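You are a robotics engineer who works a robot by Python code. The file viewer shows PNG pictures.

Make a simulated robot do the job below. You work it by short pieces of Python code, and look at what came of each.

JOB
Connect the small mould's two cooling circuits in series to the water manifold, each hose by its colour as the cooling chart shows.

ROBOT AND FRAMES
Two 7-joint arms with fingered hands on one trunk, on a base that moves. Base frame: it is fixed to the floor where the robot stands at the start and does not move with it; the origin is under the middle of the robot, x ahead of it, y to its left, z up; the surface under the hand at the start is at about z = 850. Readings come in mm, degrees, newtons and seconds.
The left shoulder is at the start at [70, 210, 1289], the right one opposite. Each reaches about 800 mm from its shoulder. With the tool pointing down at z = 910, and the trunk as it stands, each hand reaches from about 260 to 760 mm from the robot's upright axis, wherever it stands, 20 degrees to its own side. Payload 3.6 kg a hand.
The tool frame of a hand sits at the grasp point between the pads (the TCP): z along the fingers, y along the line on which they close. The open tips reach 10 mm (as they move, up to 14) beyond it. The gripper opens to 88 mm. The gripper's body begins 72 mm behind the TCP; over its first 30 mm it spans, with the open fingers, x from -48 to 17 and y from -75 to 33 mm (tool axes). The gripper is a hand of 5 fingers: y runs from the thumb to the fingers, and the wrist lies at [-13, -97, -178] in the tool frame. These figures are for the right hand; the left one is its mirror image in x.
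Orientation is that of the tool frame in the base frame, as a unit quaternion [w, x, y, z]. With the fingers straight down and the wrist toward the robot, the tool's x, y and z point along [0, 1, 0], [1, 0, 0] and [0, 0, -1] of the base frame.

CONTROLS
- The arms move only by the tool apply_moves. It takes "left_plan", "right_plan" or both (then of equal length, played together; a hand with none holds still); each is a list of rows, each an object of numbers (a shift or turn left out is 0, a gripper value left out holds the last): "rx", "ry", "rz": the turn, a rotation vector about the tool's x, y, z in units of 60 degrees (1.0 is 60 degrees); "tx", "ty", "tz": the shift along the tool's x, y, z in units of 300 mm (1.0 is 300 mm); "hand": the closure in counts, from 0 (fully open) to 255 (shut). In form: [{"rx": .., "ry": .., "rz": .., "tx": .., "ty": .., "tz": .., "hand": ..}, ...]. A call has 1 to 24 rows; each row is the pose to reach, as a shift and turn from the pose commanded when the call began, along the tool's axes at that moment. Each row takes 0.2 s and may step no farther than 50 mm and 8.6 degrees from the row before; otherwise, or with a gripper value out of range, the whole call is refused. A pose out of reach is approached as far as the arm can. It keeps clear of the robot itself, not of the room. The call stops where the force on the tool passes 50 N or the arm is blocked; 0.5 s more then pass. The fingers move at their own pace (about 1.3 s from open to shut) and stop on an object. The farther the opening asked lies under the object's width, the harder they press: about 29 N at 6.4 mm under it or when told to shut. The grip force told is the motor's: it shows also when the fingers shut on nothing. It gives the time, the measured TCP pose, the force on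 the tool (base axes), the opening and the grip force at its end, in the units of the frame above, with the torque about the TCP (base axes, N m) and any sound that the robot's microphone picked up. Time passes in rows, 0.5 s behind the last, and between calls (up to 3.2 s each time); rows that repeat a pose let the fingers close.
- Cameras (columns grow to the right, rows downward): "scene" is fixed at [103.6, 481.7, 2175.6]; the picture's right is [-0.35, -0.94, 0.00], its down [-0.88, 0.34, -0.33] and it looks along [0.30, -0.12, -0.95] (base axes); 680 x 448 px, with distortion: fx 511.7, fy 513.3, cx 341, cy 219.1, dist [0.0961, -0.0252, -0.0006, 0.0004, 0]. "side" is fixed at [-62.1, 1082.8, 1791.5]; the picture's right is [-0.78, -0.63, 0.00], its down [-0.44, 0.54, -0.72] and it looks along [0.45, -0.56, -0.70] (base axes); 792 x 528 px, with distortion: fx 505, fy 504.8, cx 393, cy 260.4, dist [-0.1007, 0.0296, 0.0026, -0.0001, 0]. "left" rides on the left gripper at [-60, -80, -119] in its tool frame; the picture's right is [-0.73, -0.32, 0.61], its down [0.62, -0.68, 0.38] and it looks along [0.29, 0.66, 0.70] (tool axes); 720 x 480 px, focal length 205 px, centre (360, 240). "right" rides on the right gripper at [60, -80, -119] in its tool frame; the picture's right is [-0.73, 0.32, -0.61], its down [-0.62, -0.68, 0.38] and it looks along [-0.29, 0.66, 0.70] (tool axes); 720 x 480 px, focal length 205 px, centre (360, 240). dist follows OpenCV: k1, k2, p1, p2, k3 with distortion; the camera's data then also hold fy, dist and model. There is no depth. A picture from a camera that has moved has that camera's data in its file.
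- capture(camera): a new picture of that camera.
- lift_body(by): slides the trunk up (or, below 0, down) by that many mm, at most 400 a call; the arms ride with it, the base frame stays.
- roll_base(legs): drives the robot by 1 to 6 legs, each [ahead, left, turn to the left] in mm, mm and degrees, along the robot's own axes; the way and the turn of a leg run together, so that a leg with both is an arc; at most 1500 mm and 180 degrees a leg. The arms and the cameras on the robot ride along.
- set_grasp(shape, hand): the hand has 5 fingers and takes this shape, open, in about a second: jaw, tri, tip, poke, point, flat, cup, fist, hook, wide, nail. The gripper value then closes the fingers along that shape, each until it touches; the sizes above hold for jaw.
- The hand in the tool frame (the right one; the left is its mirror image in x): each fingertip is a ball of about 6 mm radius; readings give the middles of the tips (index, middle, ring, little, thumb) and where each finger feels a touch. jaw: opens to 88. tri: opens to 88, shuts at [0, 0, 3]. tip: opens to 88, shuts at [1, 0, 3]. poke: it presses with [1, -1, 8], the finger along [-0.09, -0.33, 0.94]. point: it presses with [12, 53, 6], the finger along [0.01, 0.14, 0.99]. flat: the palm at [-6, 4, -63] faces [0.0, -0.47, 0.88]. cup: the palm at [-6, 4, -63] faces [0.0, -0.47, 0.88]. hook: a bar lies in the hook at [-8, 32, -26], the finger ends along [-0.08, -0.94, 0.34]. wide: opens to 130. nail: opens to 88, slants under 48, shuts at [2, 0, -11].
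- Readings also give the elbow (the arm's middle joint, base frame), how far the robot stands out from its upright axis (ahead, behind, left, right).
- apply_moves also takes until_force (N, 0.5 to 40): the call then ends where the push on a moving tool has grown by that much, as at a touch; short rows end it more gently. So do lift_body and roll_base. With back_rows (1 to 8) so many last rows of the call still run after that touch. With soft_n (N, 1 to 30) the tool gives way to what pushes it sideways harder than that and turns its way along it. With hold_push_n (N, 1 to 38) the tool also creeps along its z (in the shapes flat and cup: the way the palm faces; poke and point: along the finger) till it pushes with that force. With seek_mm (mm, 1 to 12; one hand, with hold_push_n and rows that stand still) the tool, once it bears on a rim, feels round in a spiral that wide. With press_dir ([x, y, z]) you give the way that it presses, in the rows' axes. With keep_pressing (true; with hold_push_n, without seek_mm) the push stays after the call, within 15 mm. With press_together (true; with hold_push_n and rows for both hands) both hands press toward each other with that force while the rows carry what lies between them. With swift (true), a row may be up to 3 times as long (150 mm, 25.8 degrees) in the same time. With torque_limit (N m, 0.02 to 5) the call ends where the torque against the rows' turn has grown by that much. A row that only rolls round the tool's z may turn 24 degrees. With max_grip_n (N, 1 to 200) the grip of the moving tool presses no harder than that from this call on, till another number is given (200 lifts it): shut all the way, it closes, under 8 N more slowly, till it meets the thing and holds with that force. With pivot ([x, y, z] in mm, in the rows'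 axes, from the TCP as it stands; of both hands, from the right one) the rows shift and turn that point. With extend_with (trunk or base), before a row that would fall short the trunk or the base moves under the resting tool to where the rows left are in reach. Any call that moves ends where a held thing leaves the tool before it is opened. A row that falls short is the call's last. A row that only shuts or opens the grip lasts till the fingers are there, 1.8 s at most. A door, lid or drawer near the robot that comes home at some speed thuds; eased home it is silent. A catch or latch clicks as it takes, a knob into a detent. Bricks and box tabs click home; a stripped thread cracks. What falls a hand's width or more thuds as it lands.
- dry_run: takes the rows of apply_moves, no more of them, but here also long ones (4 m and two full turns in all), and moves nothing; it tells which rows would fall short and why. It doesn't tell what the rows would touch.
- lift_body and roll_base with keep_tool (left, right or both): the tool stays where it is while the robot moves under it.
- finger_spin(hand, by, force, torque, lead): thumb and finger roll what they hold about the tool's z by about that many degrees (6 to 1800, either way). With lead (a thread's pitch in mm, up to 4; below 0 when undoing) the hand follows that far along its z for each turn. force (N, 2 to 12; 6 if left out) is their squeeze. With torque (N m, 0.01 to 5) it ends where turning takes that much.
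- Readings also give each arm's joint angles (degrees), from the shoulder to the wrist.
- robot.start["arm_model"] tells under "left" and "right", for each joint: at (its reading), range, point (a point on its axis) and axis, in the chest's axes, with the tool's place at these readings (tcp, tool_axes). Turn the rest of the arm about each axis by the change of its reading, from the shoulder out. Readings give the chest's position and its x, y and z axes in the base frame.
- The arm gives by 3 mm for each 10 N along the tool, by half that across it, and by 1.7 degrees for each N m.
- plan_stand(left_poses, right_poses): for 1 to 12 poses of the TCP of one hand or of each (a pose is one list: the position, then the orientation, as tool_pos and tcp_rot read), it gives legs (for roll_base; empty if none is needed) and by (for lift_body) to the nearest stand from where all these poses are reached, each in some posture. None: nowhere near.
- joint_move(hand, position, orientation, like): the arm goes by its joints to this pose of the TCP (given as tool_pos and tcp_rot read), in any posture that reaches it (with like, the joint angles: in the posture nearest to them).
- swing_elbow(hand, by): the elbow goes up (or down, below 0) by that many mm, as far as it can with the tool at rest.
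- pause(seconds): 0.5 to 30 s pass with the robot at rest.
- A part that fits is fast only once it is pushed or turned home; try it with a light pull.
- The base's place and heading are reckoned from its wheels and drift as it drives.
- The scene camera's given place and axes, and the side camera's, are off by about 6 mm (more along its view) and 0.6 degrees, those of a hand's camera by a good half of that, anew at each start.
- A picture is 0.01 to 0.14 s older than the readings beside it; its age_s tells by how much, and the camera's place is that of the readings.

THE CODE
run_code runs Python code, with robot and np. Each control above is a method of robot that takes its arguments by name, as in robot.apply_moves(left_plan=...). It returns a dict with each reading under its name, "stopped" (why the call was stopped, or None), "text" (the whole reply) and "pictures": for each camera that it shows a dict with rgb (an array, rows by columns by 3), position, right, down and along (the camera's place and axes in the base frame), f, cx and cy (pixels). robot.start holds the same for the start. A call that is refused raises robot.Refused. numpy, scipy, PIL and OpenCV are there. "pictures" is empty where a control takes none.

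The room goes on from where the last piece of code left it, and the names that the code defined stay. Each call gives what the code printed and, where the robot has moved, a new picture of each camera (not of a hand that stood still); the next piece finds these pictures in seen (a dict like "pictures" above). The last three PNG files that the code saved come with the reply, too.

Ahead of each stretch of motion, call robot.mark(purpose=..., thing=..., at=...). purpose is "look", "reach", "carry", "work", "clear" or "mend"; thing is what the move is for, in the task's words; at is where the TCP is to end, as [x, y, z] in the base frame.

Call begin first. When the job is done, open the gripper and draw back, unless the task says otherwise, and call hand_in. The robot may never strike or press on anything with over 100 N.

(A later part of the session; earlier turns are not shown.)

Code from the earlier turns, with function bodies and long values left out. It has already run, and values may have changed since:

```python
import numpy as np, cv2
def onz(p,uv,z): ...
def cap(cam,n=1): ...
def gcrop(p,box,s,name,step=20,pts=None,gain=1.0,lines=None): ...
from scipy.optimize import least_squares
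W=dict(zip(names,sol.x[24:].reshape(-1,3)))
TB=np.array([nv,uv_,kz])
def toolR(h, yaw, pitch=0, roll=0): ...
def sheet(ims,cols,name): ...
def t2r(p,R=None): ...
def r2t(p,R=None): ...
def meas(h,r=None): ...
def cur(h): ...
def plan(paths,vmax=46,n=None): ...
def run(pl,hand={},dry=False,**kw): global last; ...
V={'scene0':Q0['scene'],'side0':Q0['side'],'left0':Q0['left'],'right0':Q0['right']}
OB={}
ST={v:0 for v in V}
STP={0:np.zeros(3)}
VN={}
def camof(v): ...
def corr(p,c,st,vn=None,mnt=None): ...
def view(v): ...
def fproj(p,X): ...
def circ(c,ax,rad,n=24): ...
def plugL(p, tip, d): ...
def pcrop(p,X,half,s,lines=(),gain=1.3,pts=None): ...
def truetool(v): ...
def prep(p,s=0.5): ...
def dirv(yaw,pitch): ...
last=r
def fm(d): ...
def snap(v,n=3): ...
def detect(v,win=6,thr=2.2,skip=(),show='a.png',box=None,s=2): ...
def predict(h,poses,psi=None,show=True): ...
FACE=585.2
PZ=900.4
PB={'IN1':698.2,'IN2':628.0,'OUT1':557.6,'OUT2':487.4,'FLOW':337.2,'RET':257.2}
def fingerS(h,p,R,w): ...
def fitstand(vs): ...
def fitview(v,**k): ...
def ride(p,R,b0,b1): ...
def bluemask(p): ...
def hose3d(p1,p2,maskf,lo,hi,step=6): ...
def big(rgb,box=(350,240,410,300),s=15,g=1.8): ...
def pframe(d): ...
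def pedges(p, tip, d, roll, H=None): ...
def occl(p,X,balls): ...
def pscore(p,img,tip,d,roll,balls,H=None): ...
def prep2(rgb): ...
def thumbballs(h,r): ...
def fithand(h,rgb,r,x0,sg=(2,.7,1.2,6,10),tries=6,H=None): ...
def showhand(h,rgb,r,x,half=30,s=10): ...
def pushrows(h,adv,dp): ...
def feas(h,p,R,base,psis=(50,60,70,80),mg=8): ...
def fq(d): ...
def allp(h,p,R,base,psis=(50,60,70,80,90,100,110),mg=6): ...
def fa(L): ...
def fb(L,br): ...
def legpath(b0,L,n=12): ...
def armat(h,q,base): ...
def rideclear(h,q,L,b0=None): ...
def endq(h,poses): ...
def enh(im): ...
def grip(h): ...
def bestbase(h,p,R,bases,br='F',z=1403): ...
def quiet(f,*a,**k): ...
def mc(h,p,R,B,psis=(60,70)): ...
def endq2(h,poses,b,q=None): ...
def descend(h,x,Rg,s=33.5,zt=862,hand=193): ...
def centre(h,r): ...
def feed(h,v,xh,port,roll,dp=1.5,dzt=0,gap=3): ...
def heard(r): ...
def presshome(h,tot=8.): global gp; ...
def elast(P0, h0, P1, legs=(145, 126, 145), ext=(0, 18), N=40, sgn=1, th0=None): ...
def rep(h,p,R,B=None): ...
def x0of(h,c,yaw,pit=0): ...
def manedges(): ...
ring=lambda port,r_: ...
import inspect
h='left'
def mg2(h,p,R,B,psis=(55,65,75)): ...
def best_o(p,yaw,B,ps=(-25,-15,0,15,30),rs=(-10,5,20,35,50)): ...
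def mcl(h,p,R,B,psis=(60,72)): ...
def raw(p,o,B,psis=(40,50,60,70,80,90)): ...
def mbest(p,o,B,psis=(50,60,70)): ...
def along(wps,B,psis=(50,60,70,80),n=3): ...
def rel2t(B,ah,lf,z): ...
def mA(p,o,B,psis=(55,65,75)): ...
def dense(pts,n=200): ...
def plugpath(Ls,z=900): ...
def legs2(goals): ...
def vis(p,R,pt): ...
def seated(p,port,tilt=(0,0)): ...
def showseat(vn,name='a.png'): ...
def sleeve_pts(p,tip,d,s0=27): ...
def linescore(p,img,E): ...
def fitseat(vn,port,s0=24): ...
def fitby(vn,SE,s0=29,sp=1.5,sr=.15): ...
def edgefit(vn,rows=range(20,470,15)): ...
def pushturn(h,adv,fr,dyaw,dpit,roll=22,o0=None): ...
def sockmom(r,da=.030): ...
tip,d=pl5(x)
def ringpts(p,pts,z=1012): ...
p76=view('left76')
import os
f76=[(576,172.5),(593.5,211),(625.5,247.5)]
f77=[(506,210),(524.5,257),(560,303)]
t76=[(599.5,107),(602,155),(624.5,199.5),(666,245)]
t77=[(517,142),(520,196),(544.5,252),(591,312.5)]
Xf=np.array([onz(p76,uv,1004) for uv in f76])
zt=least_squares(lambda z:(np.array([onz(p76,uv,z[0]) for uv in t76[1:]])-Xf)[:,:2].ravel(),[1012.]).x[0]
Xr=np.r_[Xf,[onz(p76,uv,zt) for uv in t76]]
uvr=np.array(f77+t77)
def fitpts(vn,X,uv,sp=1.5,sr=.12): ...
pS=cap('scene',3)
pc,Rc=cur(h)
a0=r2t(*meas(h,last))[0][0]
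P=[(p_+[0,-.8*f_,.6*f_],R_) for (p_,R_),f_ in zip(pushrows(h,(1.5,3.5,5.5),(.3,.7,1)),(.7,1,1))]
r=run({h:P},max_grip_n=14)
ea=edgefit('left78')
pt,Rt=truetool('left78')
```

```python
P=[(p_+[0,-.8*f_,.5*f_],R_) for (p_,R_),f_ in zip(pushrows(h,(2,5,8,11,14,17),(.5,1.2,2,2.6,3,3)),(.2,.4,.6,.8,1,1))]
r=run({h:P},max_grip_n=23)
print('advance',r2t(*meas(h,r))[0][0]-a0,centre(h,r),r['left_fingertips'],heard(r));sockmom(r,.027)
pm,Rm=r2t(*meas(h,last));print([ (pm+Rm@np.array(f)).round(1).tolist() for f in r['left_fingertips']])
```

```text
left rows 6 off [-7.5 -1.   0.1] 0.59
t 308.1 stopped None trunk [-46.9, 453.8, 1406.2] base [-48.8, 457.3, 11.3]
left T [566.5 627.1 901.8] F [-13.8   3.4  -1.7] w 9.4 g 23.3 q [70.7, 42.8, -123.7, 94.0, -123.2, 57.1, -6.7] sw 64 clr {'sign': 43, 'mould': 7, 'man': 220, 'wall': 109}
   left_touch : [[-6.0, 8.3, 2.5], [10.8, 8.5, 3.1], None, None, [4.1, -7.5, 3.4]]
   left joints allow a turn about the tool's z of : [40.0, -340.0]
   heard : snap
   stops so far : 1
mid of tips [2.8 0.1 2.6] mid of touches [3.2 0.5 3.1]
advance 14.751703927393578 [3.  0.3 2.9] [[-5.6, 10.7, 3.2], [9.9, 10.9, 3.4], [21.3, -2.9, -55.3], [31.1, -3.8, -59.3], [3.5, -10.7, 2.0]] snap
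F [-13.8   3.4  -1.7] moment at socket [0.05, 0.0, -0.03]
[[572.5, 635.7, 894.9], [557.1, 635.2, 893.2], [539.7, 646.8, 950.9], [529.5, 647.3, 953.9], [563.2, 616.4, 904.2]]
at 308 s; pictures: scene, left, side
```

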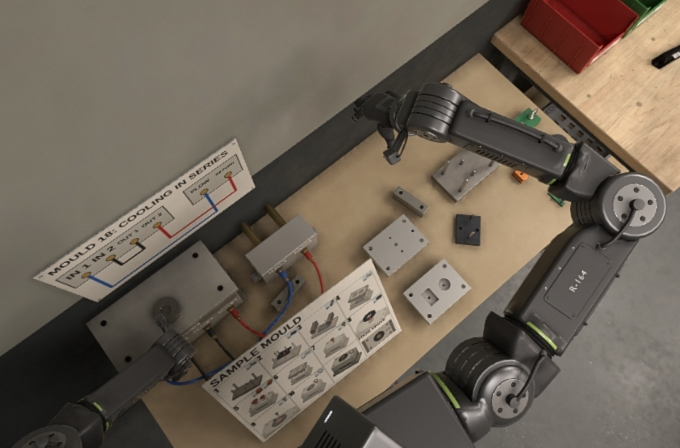

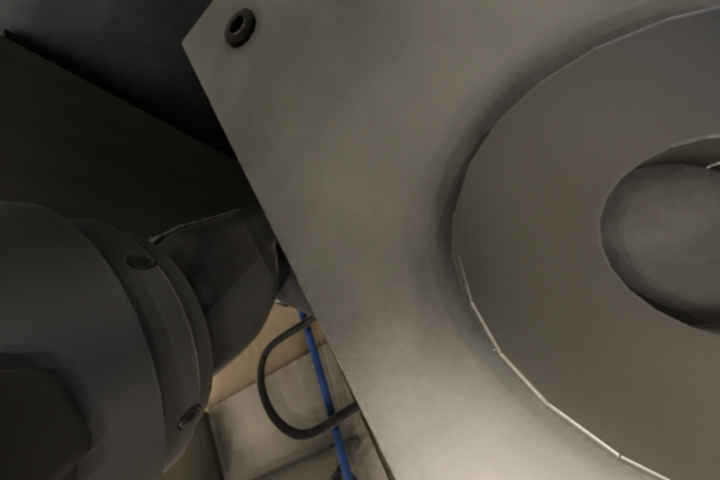

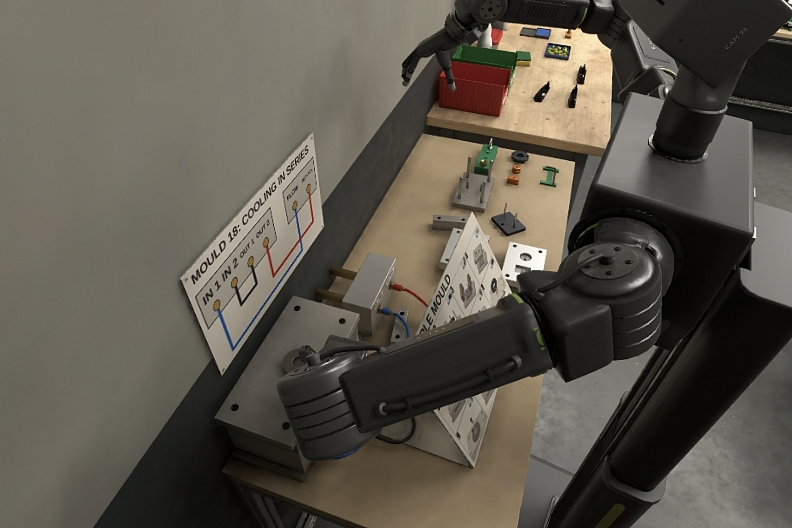

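```python
pc,Rc=cur(h)
P=[(pc+[-k,1.0*f_,-.5*f_],Rc) for k,f_ in zip((4,9,13.5,16),(.4,.85,1,1))]
robot.mark(purpose='work',thing='black hose plug in IN 2 (light pull)',at=list(t2r(*P[-1])[0]))
r=run({h:P},max_grip_n=14)
print('advance',r2t(*meas(h,r))[0][0]-a0,centre(h,r),r['left_fingertips'],heard(r));sockmom(r)
pc,Rc=cur(h)
W9=[(pc+[1,-6,22],Rc),(np.array([545,632,965.]),toolR(h,2,3,30)),(np.array([520,668,1050.]),toolR(h,4,3,42))]
P=plan({h:W9},vmax=36)[h];predict(h,P)
```

```text
left rows 4 off [ 0.5 -2.8  1. ] 0.68
t 309.5 stopped None trunk [-42.1, 454.4, 1406.7] base [-48.6, 457.3, 11.3]
left T [558.5 626.2 902.2] F [ 6.1 -1.3 -0.7] w 9.9 g 13.8 q [70.3, 44.1, -123.9, 97.2, -126.5, 57.8, -3.6] sw 64 clr {'sign': 33, 'mould': 15, 'man': 221, 'wall': 119}
   left_touch : [[-8.6, 9.4, 2.9], [4.7, 7.0, 2.8], None, None, [-3.8, -8.0, 3.0]]
   left joints allow a turn about the tool's z of : [30.0, -340.0]
   stops so far : 1
mid of tips [-2.3 -0.3  2.7] mid of touches [-2.9  0.1  2.9]
advance 6.747609611959092 [-2.6 -0.1  2.8] [[-7.4, 11.7, 3.8], [6.7, 9.2, 2.5], [21.3, -2.9, -55.3], [31.1, -3.8, -59.3], [-4.2, -11.0, 2.2]] None
F [ 6.1 -1.3 -0.7] moment at socket [0.01, -0.0, 0.02]
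0 [559.  624.6 913. ] 64 [  72.2   44.  -124.8   98.3 -124.9   58.8   -3.9] 22 arm 45 {'sign': 33, 'mould': 14, 'man': 219, 'wall': 118}
1 [556.3 624.6 937.7] 64 [  76.4   46.9 -125.8  102.9 -121.9   58.9   -5. ] 21 arm 59 {'sign': 38, 'mould': 16, 'man': 225, 'wall': 118}
2 [544.7 632.3 966. ] 64 [  81.2   52.8 -127.1  108.9 -118.    57.5   -8.1] 20 arm 81 {'sign': 51, 'mould': 27, 'man': 241, 'wall': 124}
3 [535.8 641.7 994.8] 64 [  86.8   59.3 -129.7  114.9 -116.4   55.4  -10.3] 17 arm 107 {'sign': 58, 'mould': 38, 'man': 260, 'wall': 134}
4 [ 527.5  653.7 1022.8] 64 [  94.3   66.  -134.3  119.8 -113.5   53.1  -14.2] 13 arm 137 {'sign': 71, 'mould': 51, 'man': 279, 'wall': 143}
5 [ 522.4  663.  1041. ] 68 [  93.9   72.7 -130.2  122.3 -111.5   54.9  -19.6] 17 arm 157 {'sign': 85, 'mould': 64, 'man': 294, 'wall': 148}
6 [ 520.  668. 1050.] 68 [  98.1   74.9 -133.5  123.4 -109.7   54.1  -21.7] 14 arm 168 {'sign': 89, 'mould': 71, 'man': 302, 'wall': 151}
at 310 s; pictures: scene, left, side
```

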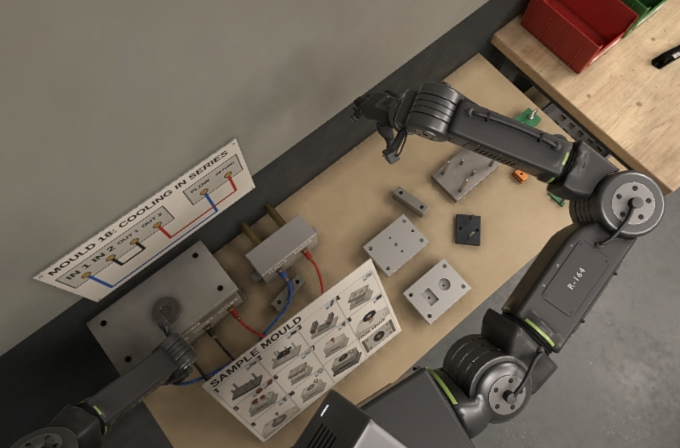

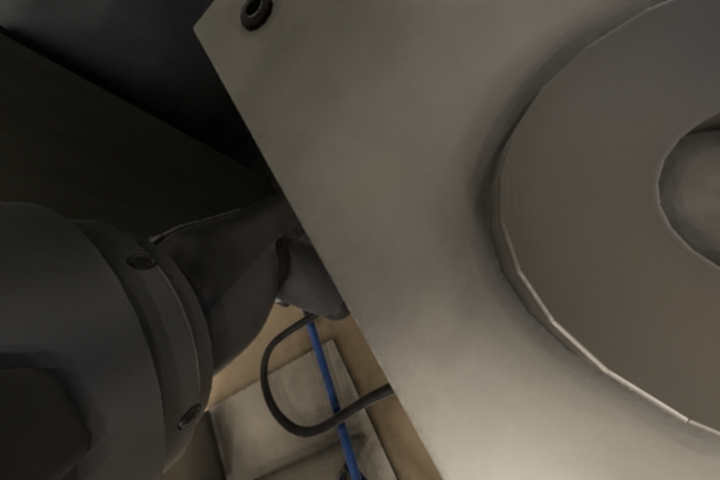

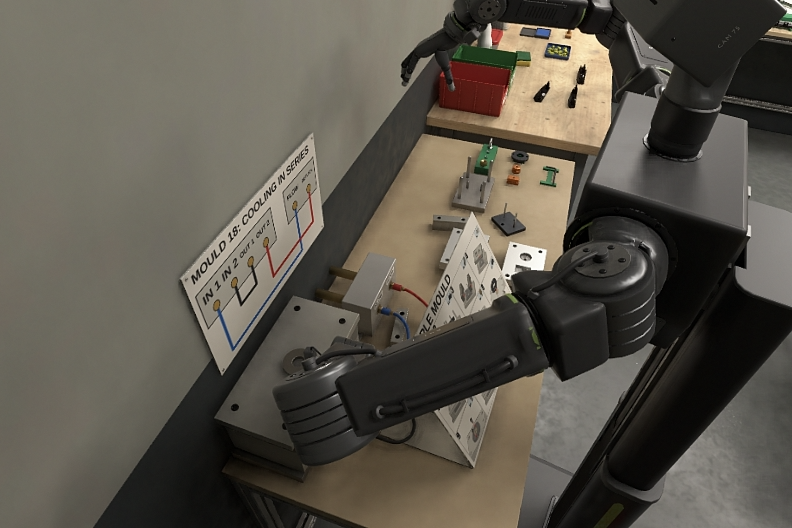

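```python
W9=[(pc+[1,-6,22],Rc),(np.array([548,622,975.]),toolR(h,1,4,30)),(np.array([548,625,1060.]),toolR(h,0,3,38)),(np.array([548,628,1150.]),toolR(h,0,3,45))]
P=plan({h:W9},vmax=40)[h];predict(h,P)
run({h:P},dry=True);
```

```text
0 [559.  624.5 914.4] 64 [  72.5   44.1 -124.9   98.6 -124.8   58.9   -3.8] 22 arm 46 {'sign': 33, 'mould': 14, 'man': 220, 'wall': 118}
1 [555.8 622.4 941.8] 64 [  77.2   46.9 -126.2  103.8 -122.    59.1   -4.5] 21 arm 59 {'sign': 38, 'mould': 17, 'man': 224, 'wall': 119}
2 [548.  622.  975.6] 64 [  83.4   51.4 -128.2  110.1 -117.8   58.1   -6.4] 19 arm 84 {'sign': 48, 'mould': 25, 'man': 233, 'wall': 123}
3 [ 548.   622.8 1010.5] 68 [  85.8   57.4 -124.5  114.7 -114.6   60.   -11.8] 21 arm 113 {'sign': 60, 'mould': 28, 'man': 243, 'wall': 123}
4 [ 548.   624.4 1045.4] 72 [  87.7   63.1 -120.2  118.4 -110.3   62.2  -17.4] 19 arm 143 {'sign': 74, 'mould': 48, 'man': 255, 'wall': 122}
5 [ 548.   625.7 1080.2] 76 [  89.    68.  -115.1  121.5 -105.7   65.   -22. ] 16 arm 172 {'sign': 83, 'mould': 77, 'man': 271, 'wall': 121}
6 [ 548.   626.9 1115.1] 80 [  89.3   72.2 -108.8  123.8 -100.9   68.3  -25.6] 13 arm 197 {'sign': 81, 'mould': 108, 'man': 290, 'wall': 121}
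7 [ 548.   627.6 1138.4] 80 [  96.7   73.9 -112.9  125.   -96.5   68.2  -27.4] 13 arm 198 {'sign': 84, 'mould': 130, 'man': 304, 'wall': 121}
8 [ 548.  628. 1150.] 80 [ 100.9   74.6 -115.3  125.4  -94.2   68.2  -28.4] 13 arm 199 {'sign': 88, 'mould': 141, 'man': 312, 'wall': 121}
every row is in reach
left fingertips at the last pose, as now bent (base frame): [[313.0, 781.0, 1139.0], [300.0, 773.0, 1141.0], [273.0, 797.0, 1190.0], [262.0, 795.0, 1193.0], [314.0, 765.0, 1156.0]]
at 310 s; pictures: scene, side
```

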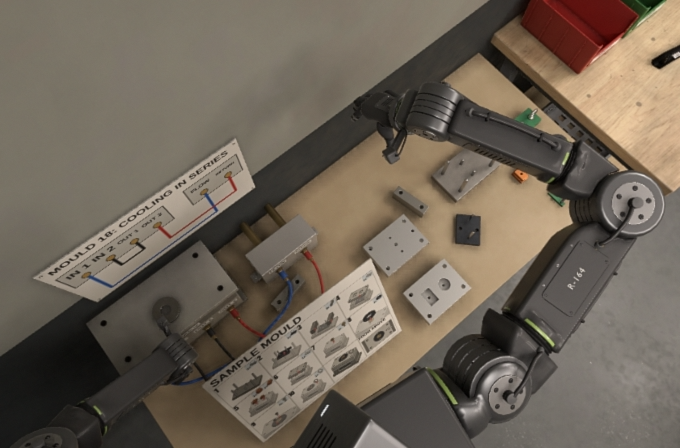

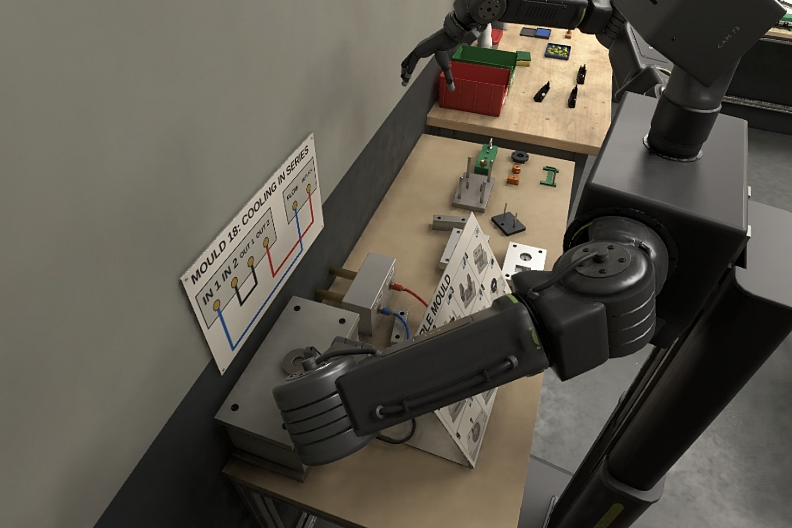

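```python
W9=[(pc+[1,-6,22],Rc),(np.array([546,622,975.]),toolR(h,1,4,30)),(np.array([535,622,1065.]),toolR(h,0,4,38)),(np.array([522,622,1165.]),toolR(h,0,5,45))]
P=[(pc+[2,0,0],Rc),(pc+[2,-.5,2],Rc)]+plan({h:W9},vmax=38)[h];print(len(P),predict(h,P,show=False))
hv=[180 if p_[2]<990 else (100 if p_[2]<1040 else 0) for p_,R_ in P]
robot.mark(purpose='clear',thing='black hose plug in IN 2',at=list(t2r(*P[-1])[0]))
r=run({h:P},hand={h:hv})
v=snap('left79');detect('left79',win=10,show=None);fitview('left79')
gcrop(V['left79'],(340,170,580,450),5,'a.png',step=20,gain=1.4)
```

```text
11 32.98567282899394
left rows 11 off [-3.7 -1.4 -0.7] 0.19
t 312.3 stopped None trunk [-44.7, 454.2, 1406.6] base [-48.8, 457.3, 11.3]
left T [ 518.2  620.7 1164.3] F [-0.4  0.1  0.1] w 87.9 g 0.1 q [97.6, 78.3, -109.0, 133.9, -97.1, 71.7, -21.5] sw 84 clr {'sign': 73, 'mould': 164, 'man': 320, 'wall': 155}
   left joints allow a turn about the tool's z of : [40.0, -240.0]
   stops so far : 1
ha [-0.8  1.6] 9.5; hb [-0.9  1.6] 8.8; hd [-0.9  1.5] 7.8; he [-1.   1.3] 8.9; hf [ 9.1 -2.1] 8.6; hg [-1.6  0.7] 9.8; hh [-0.8  1.5] 9.9; b21 [-1.3  1.6] 8.0; c4 [-1.1  0.6] 9.6; hole_bl [-0.8  2.2] 5.3; hole_fl [-0.9  1.7] 5.5; hole_br [-0.8  2.3] 6.4; hole_fr [-1.1  1.6] 7.1; 
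left79 shift [2.  1.3 0.3] res 9.18 tool [ 520.3  622.6 1165.2]
at 312 s; pictures: scene, left, side, a.png
```

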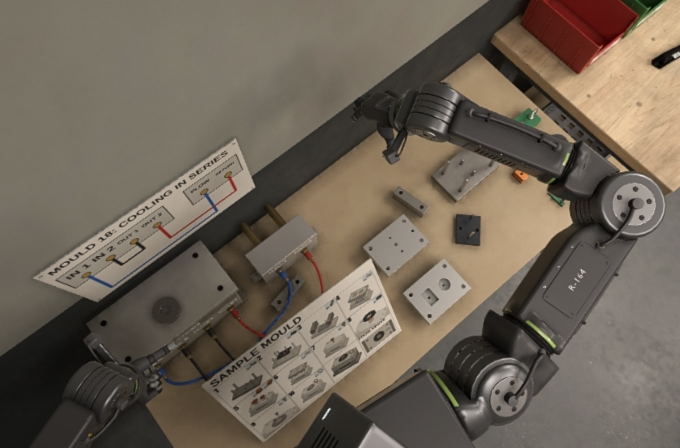

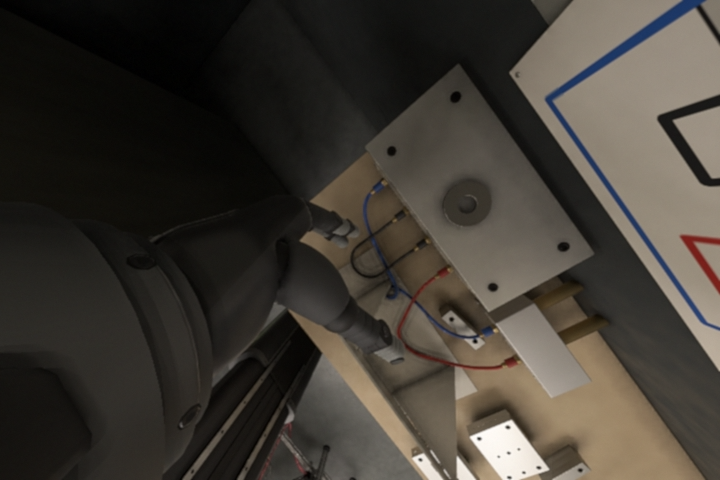

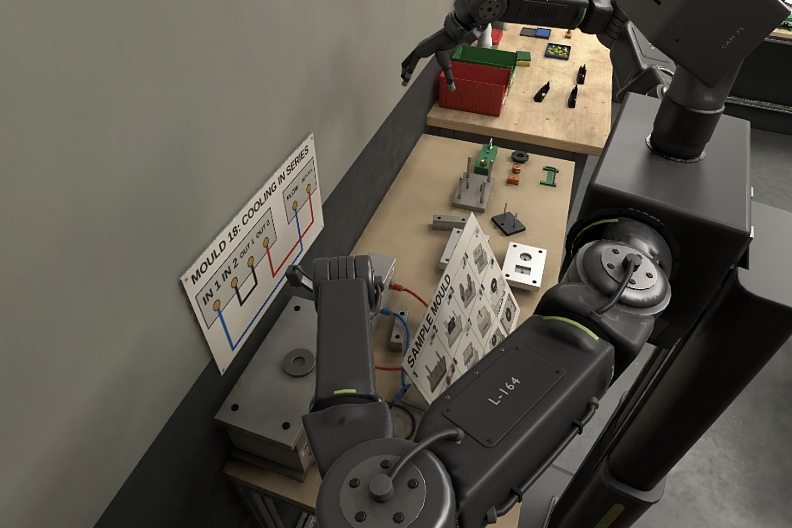

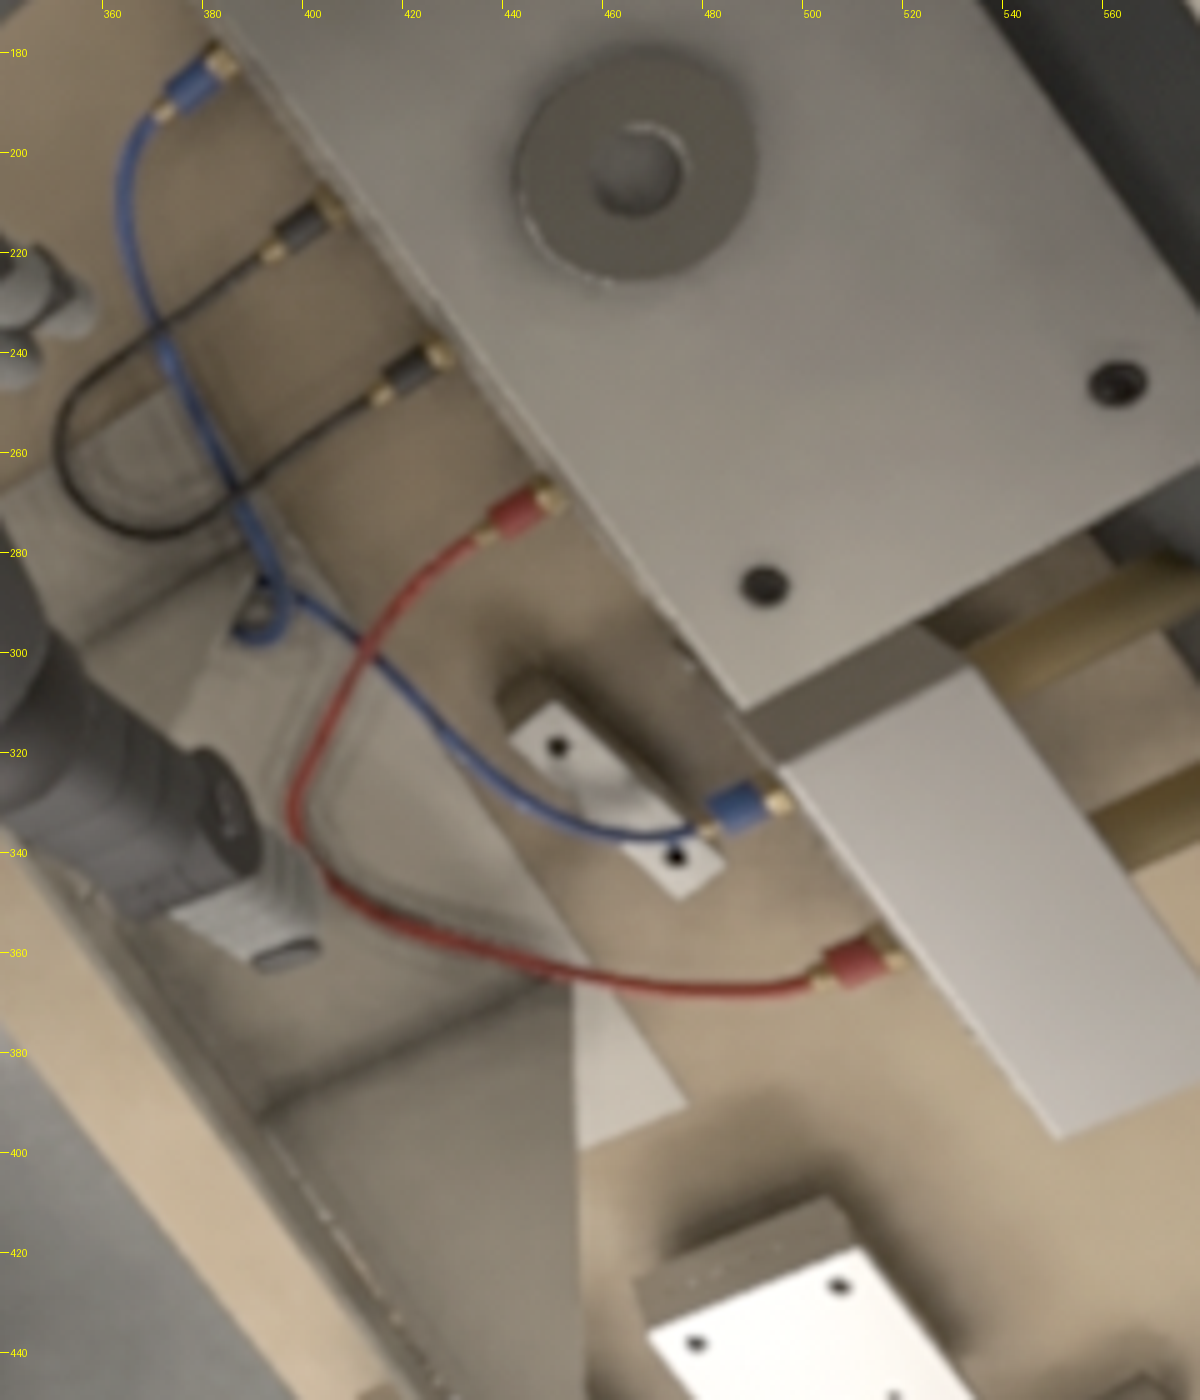

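```python
OB['hf'].pop('left79',None);fitview('left79')
p=view('left79');img=prep(p);ims=[]
for port in('IN1','IN2','OUT1','OUT2','FLOW','RET'):
    def f(u): return -linescore(p,img,sleeve_pts(p,TB.T@np.array([FACE+14+u[0],PB[port]+u[1],PZ]),TB.T@dirv(0,0),24))-.5*linescore(p,img,[circ(TB.T@np.array([FACE+14+u[0]-22,PB[port]+u[1],PZ]),TB.T@dirv(0,0),7.5)])
    G=[(f((a_,b_)),a_,b_) for a_ in np.arange(-7,3,.25) for b_ in np.arange(-2,2.1,.5)];print(port,'depth error, side',min(G)[1:])
    tip_,d_=seated(p,port);ims.append(pcrop(p,tip_-d_*28,18,12,plugL(p,tip_,d_),gain=1.5))
sheet(ims,3,'a.png')
S0=robot.start['pictures'];pS=cap('scene',3);pD=cap('side',3)
sheet([gcrop(S0['scene'],(80,60,640,448),1.6,None,step=0),gcrop(pS,(80,60,640,448),1.6,None,step=0)],2,'b.png')
sheet([gcrop(S0['side'],(200,120,600,528),2,None,step=0),gcrop(pD,(200,120,600,528),2,None,step=0)],2,'c.png')
```

```text
left79 shift [ 2.   0.8 -0.2] res 0.6 tool [ 520.5  622.  1164.8]
IN1 depth error, side (np.float64(-1.5), np.float64(0.0))
IN2 depth error, side (np.float64(-0.5), np.float64(0.5))
OUT1 depth error, side (np.float64(-0.75), np.float64(0.0))
OUT2 depth error, side (np.float64(-1.0), np.float64(0.0))
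FLOW depth error, side (np.float64(-1.25), np.float64(0.5))
RET depth error, side (np.float64(-0.75), np.float64(0.5))
at 312 s; pictures: a.png, b.png, c.png
```

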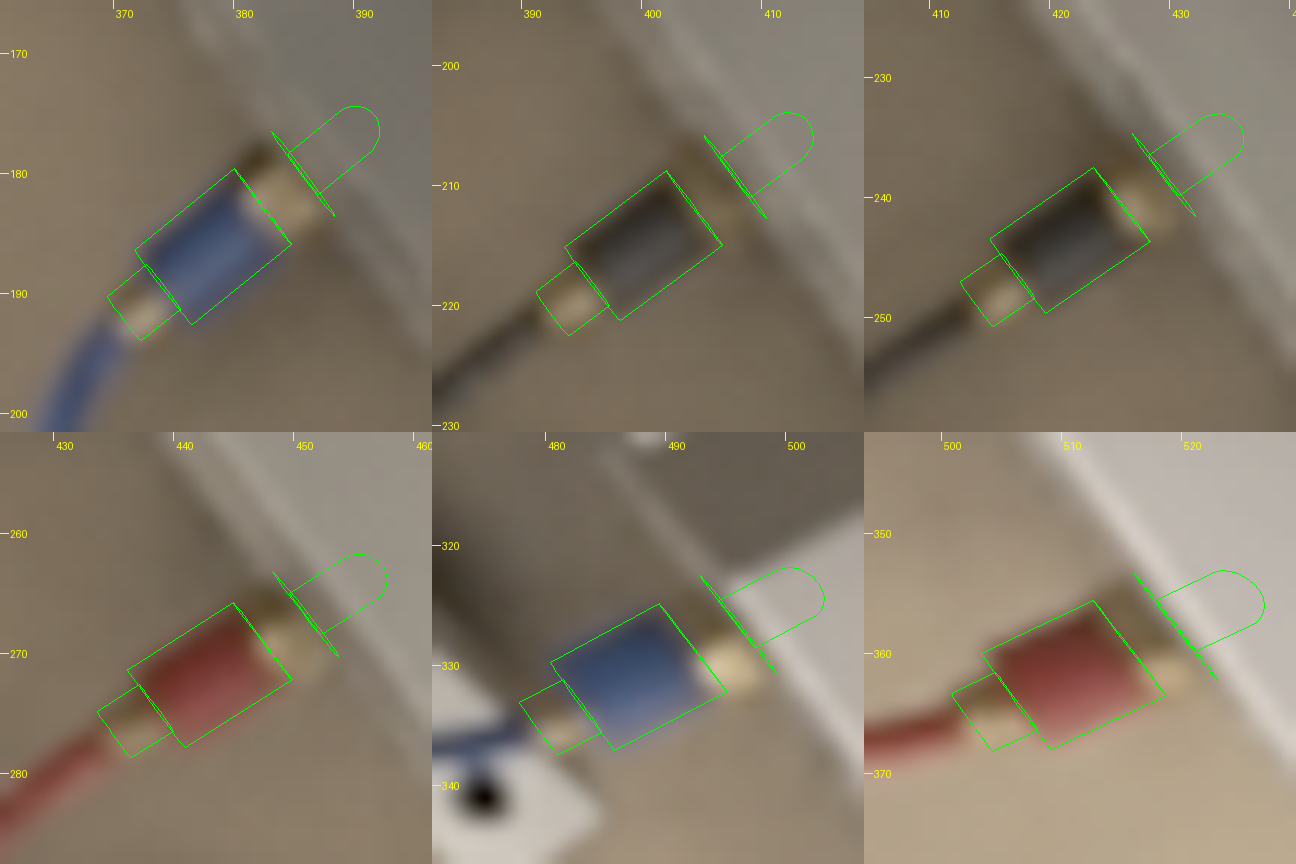

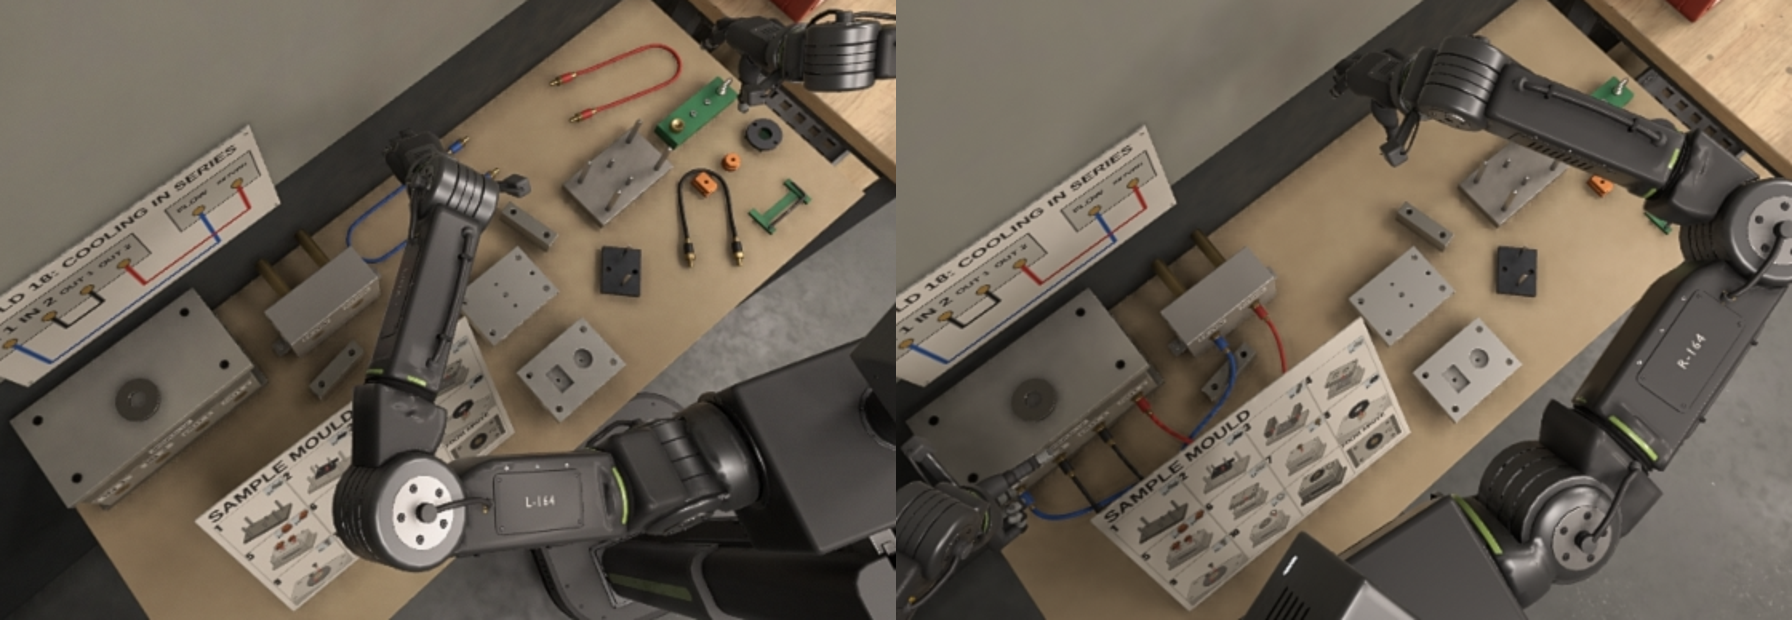

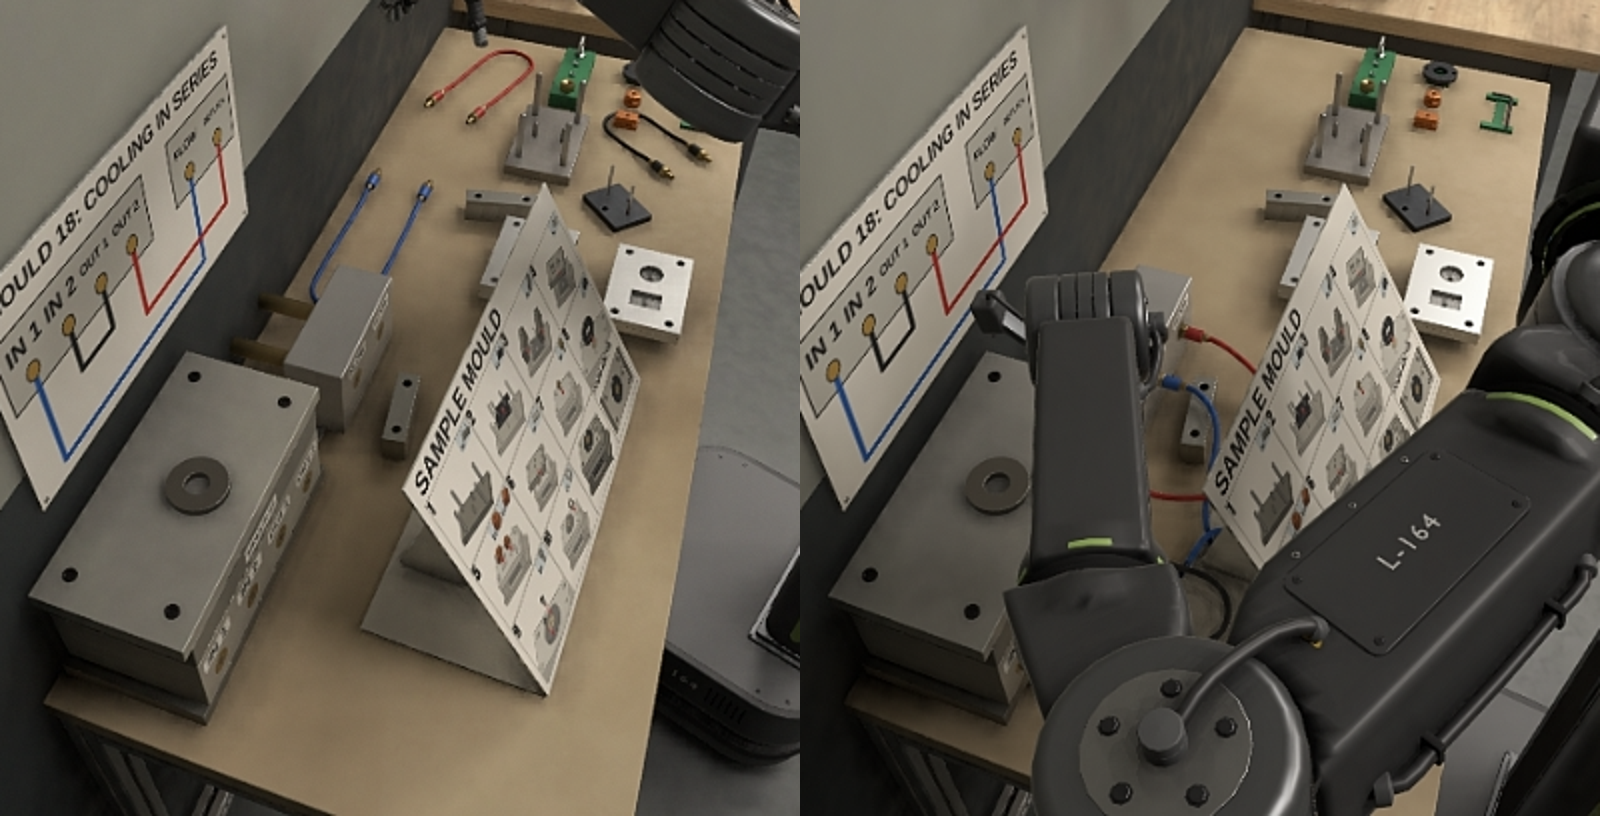

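Request:
hand_in()

```text
Handed in.
```

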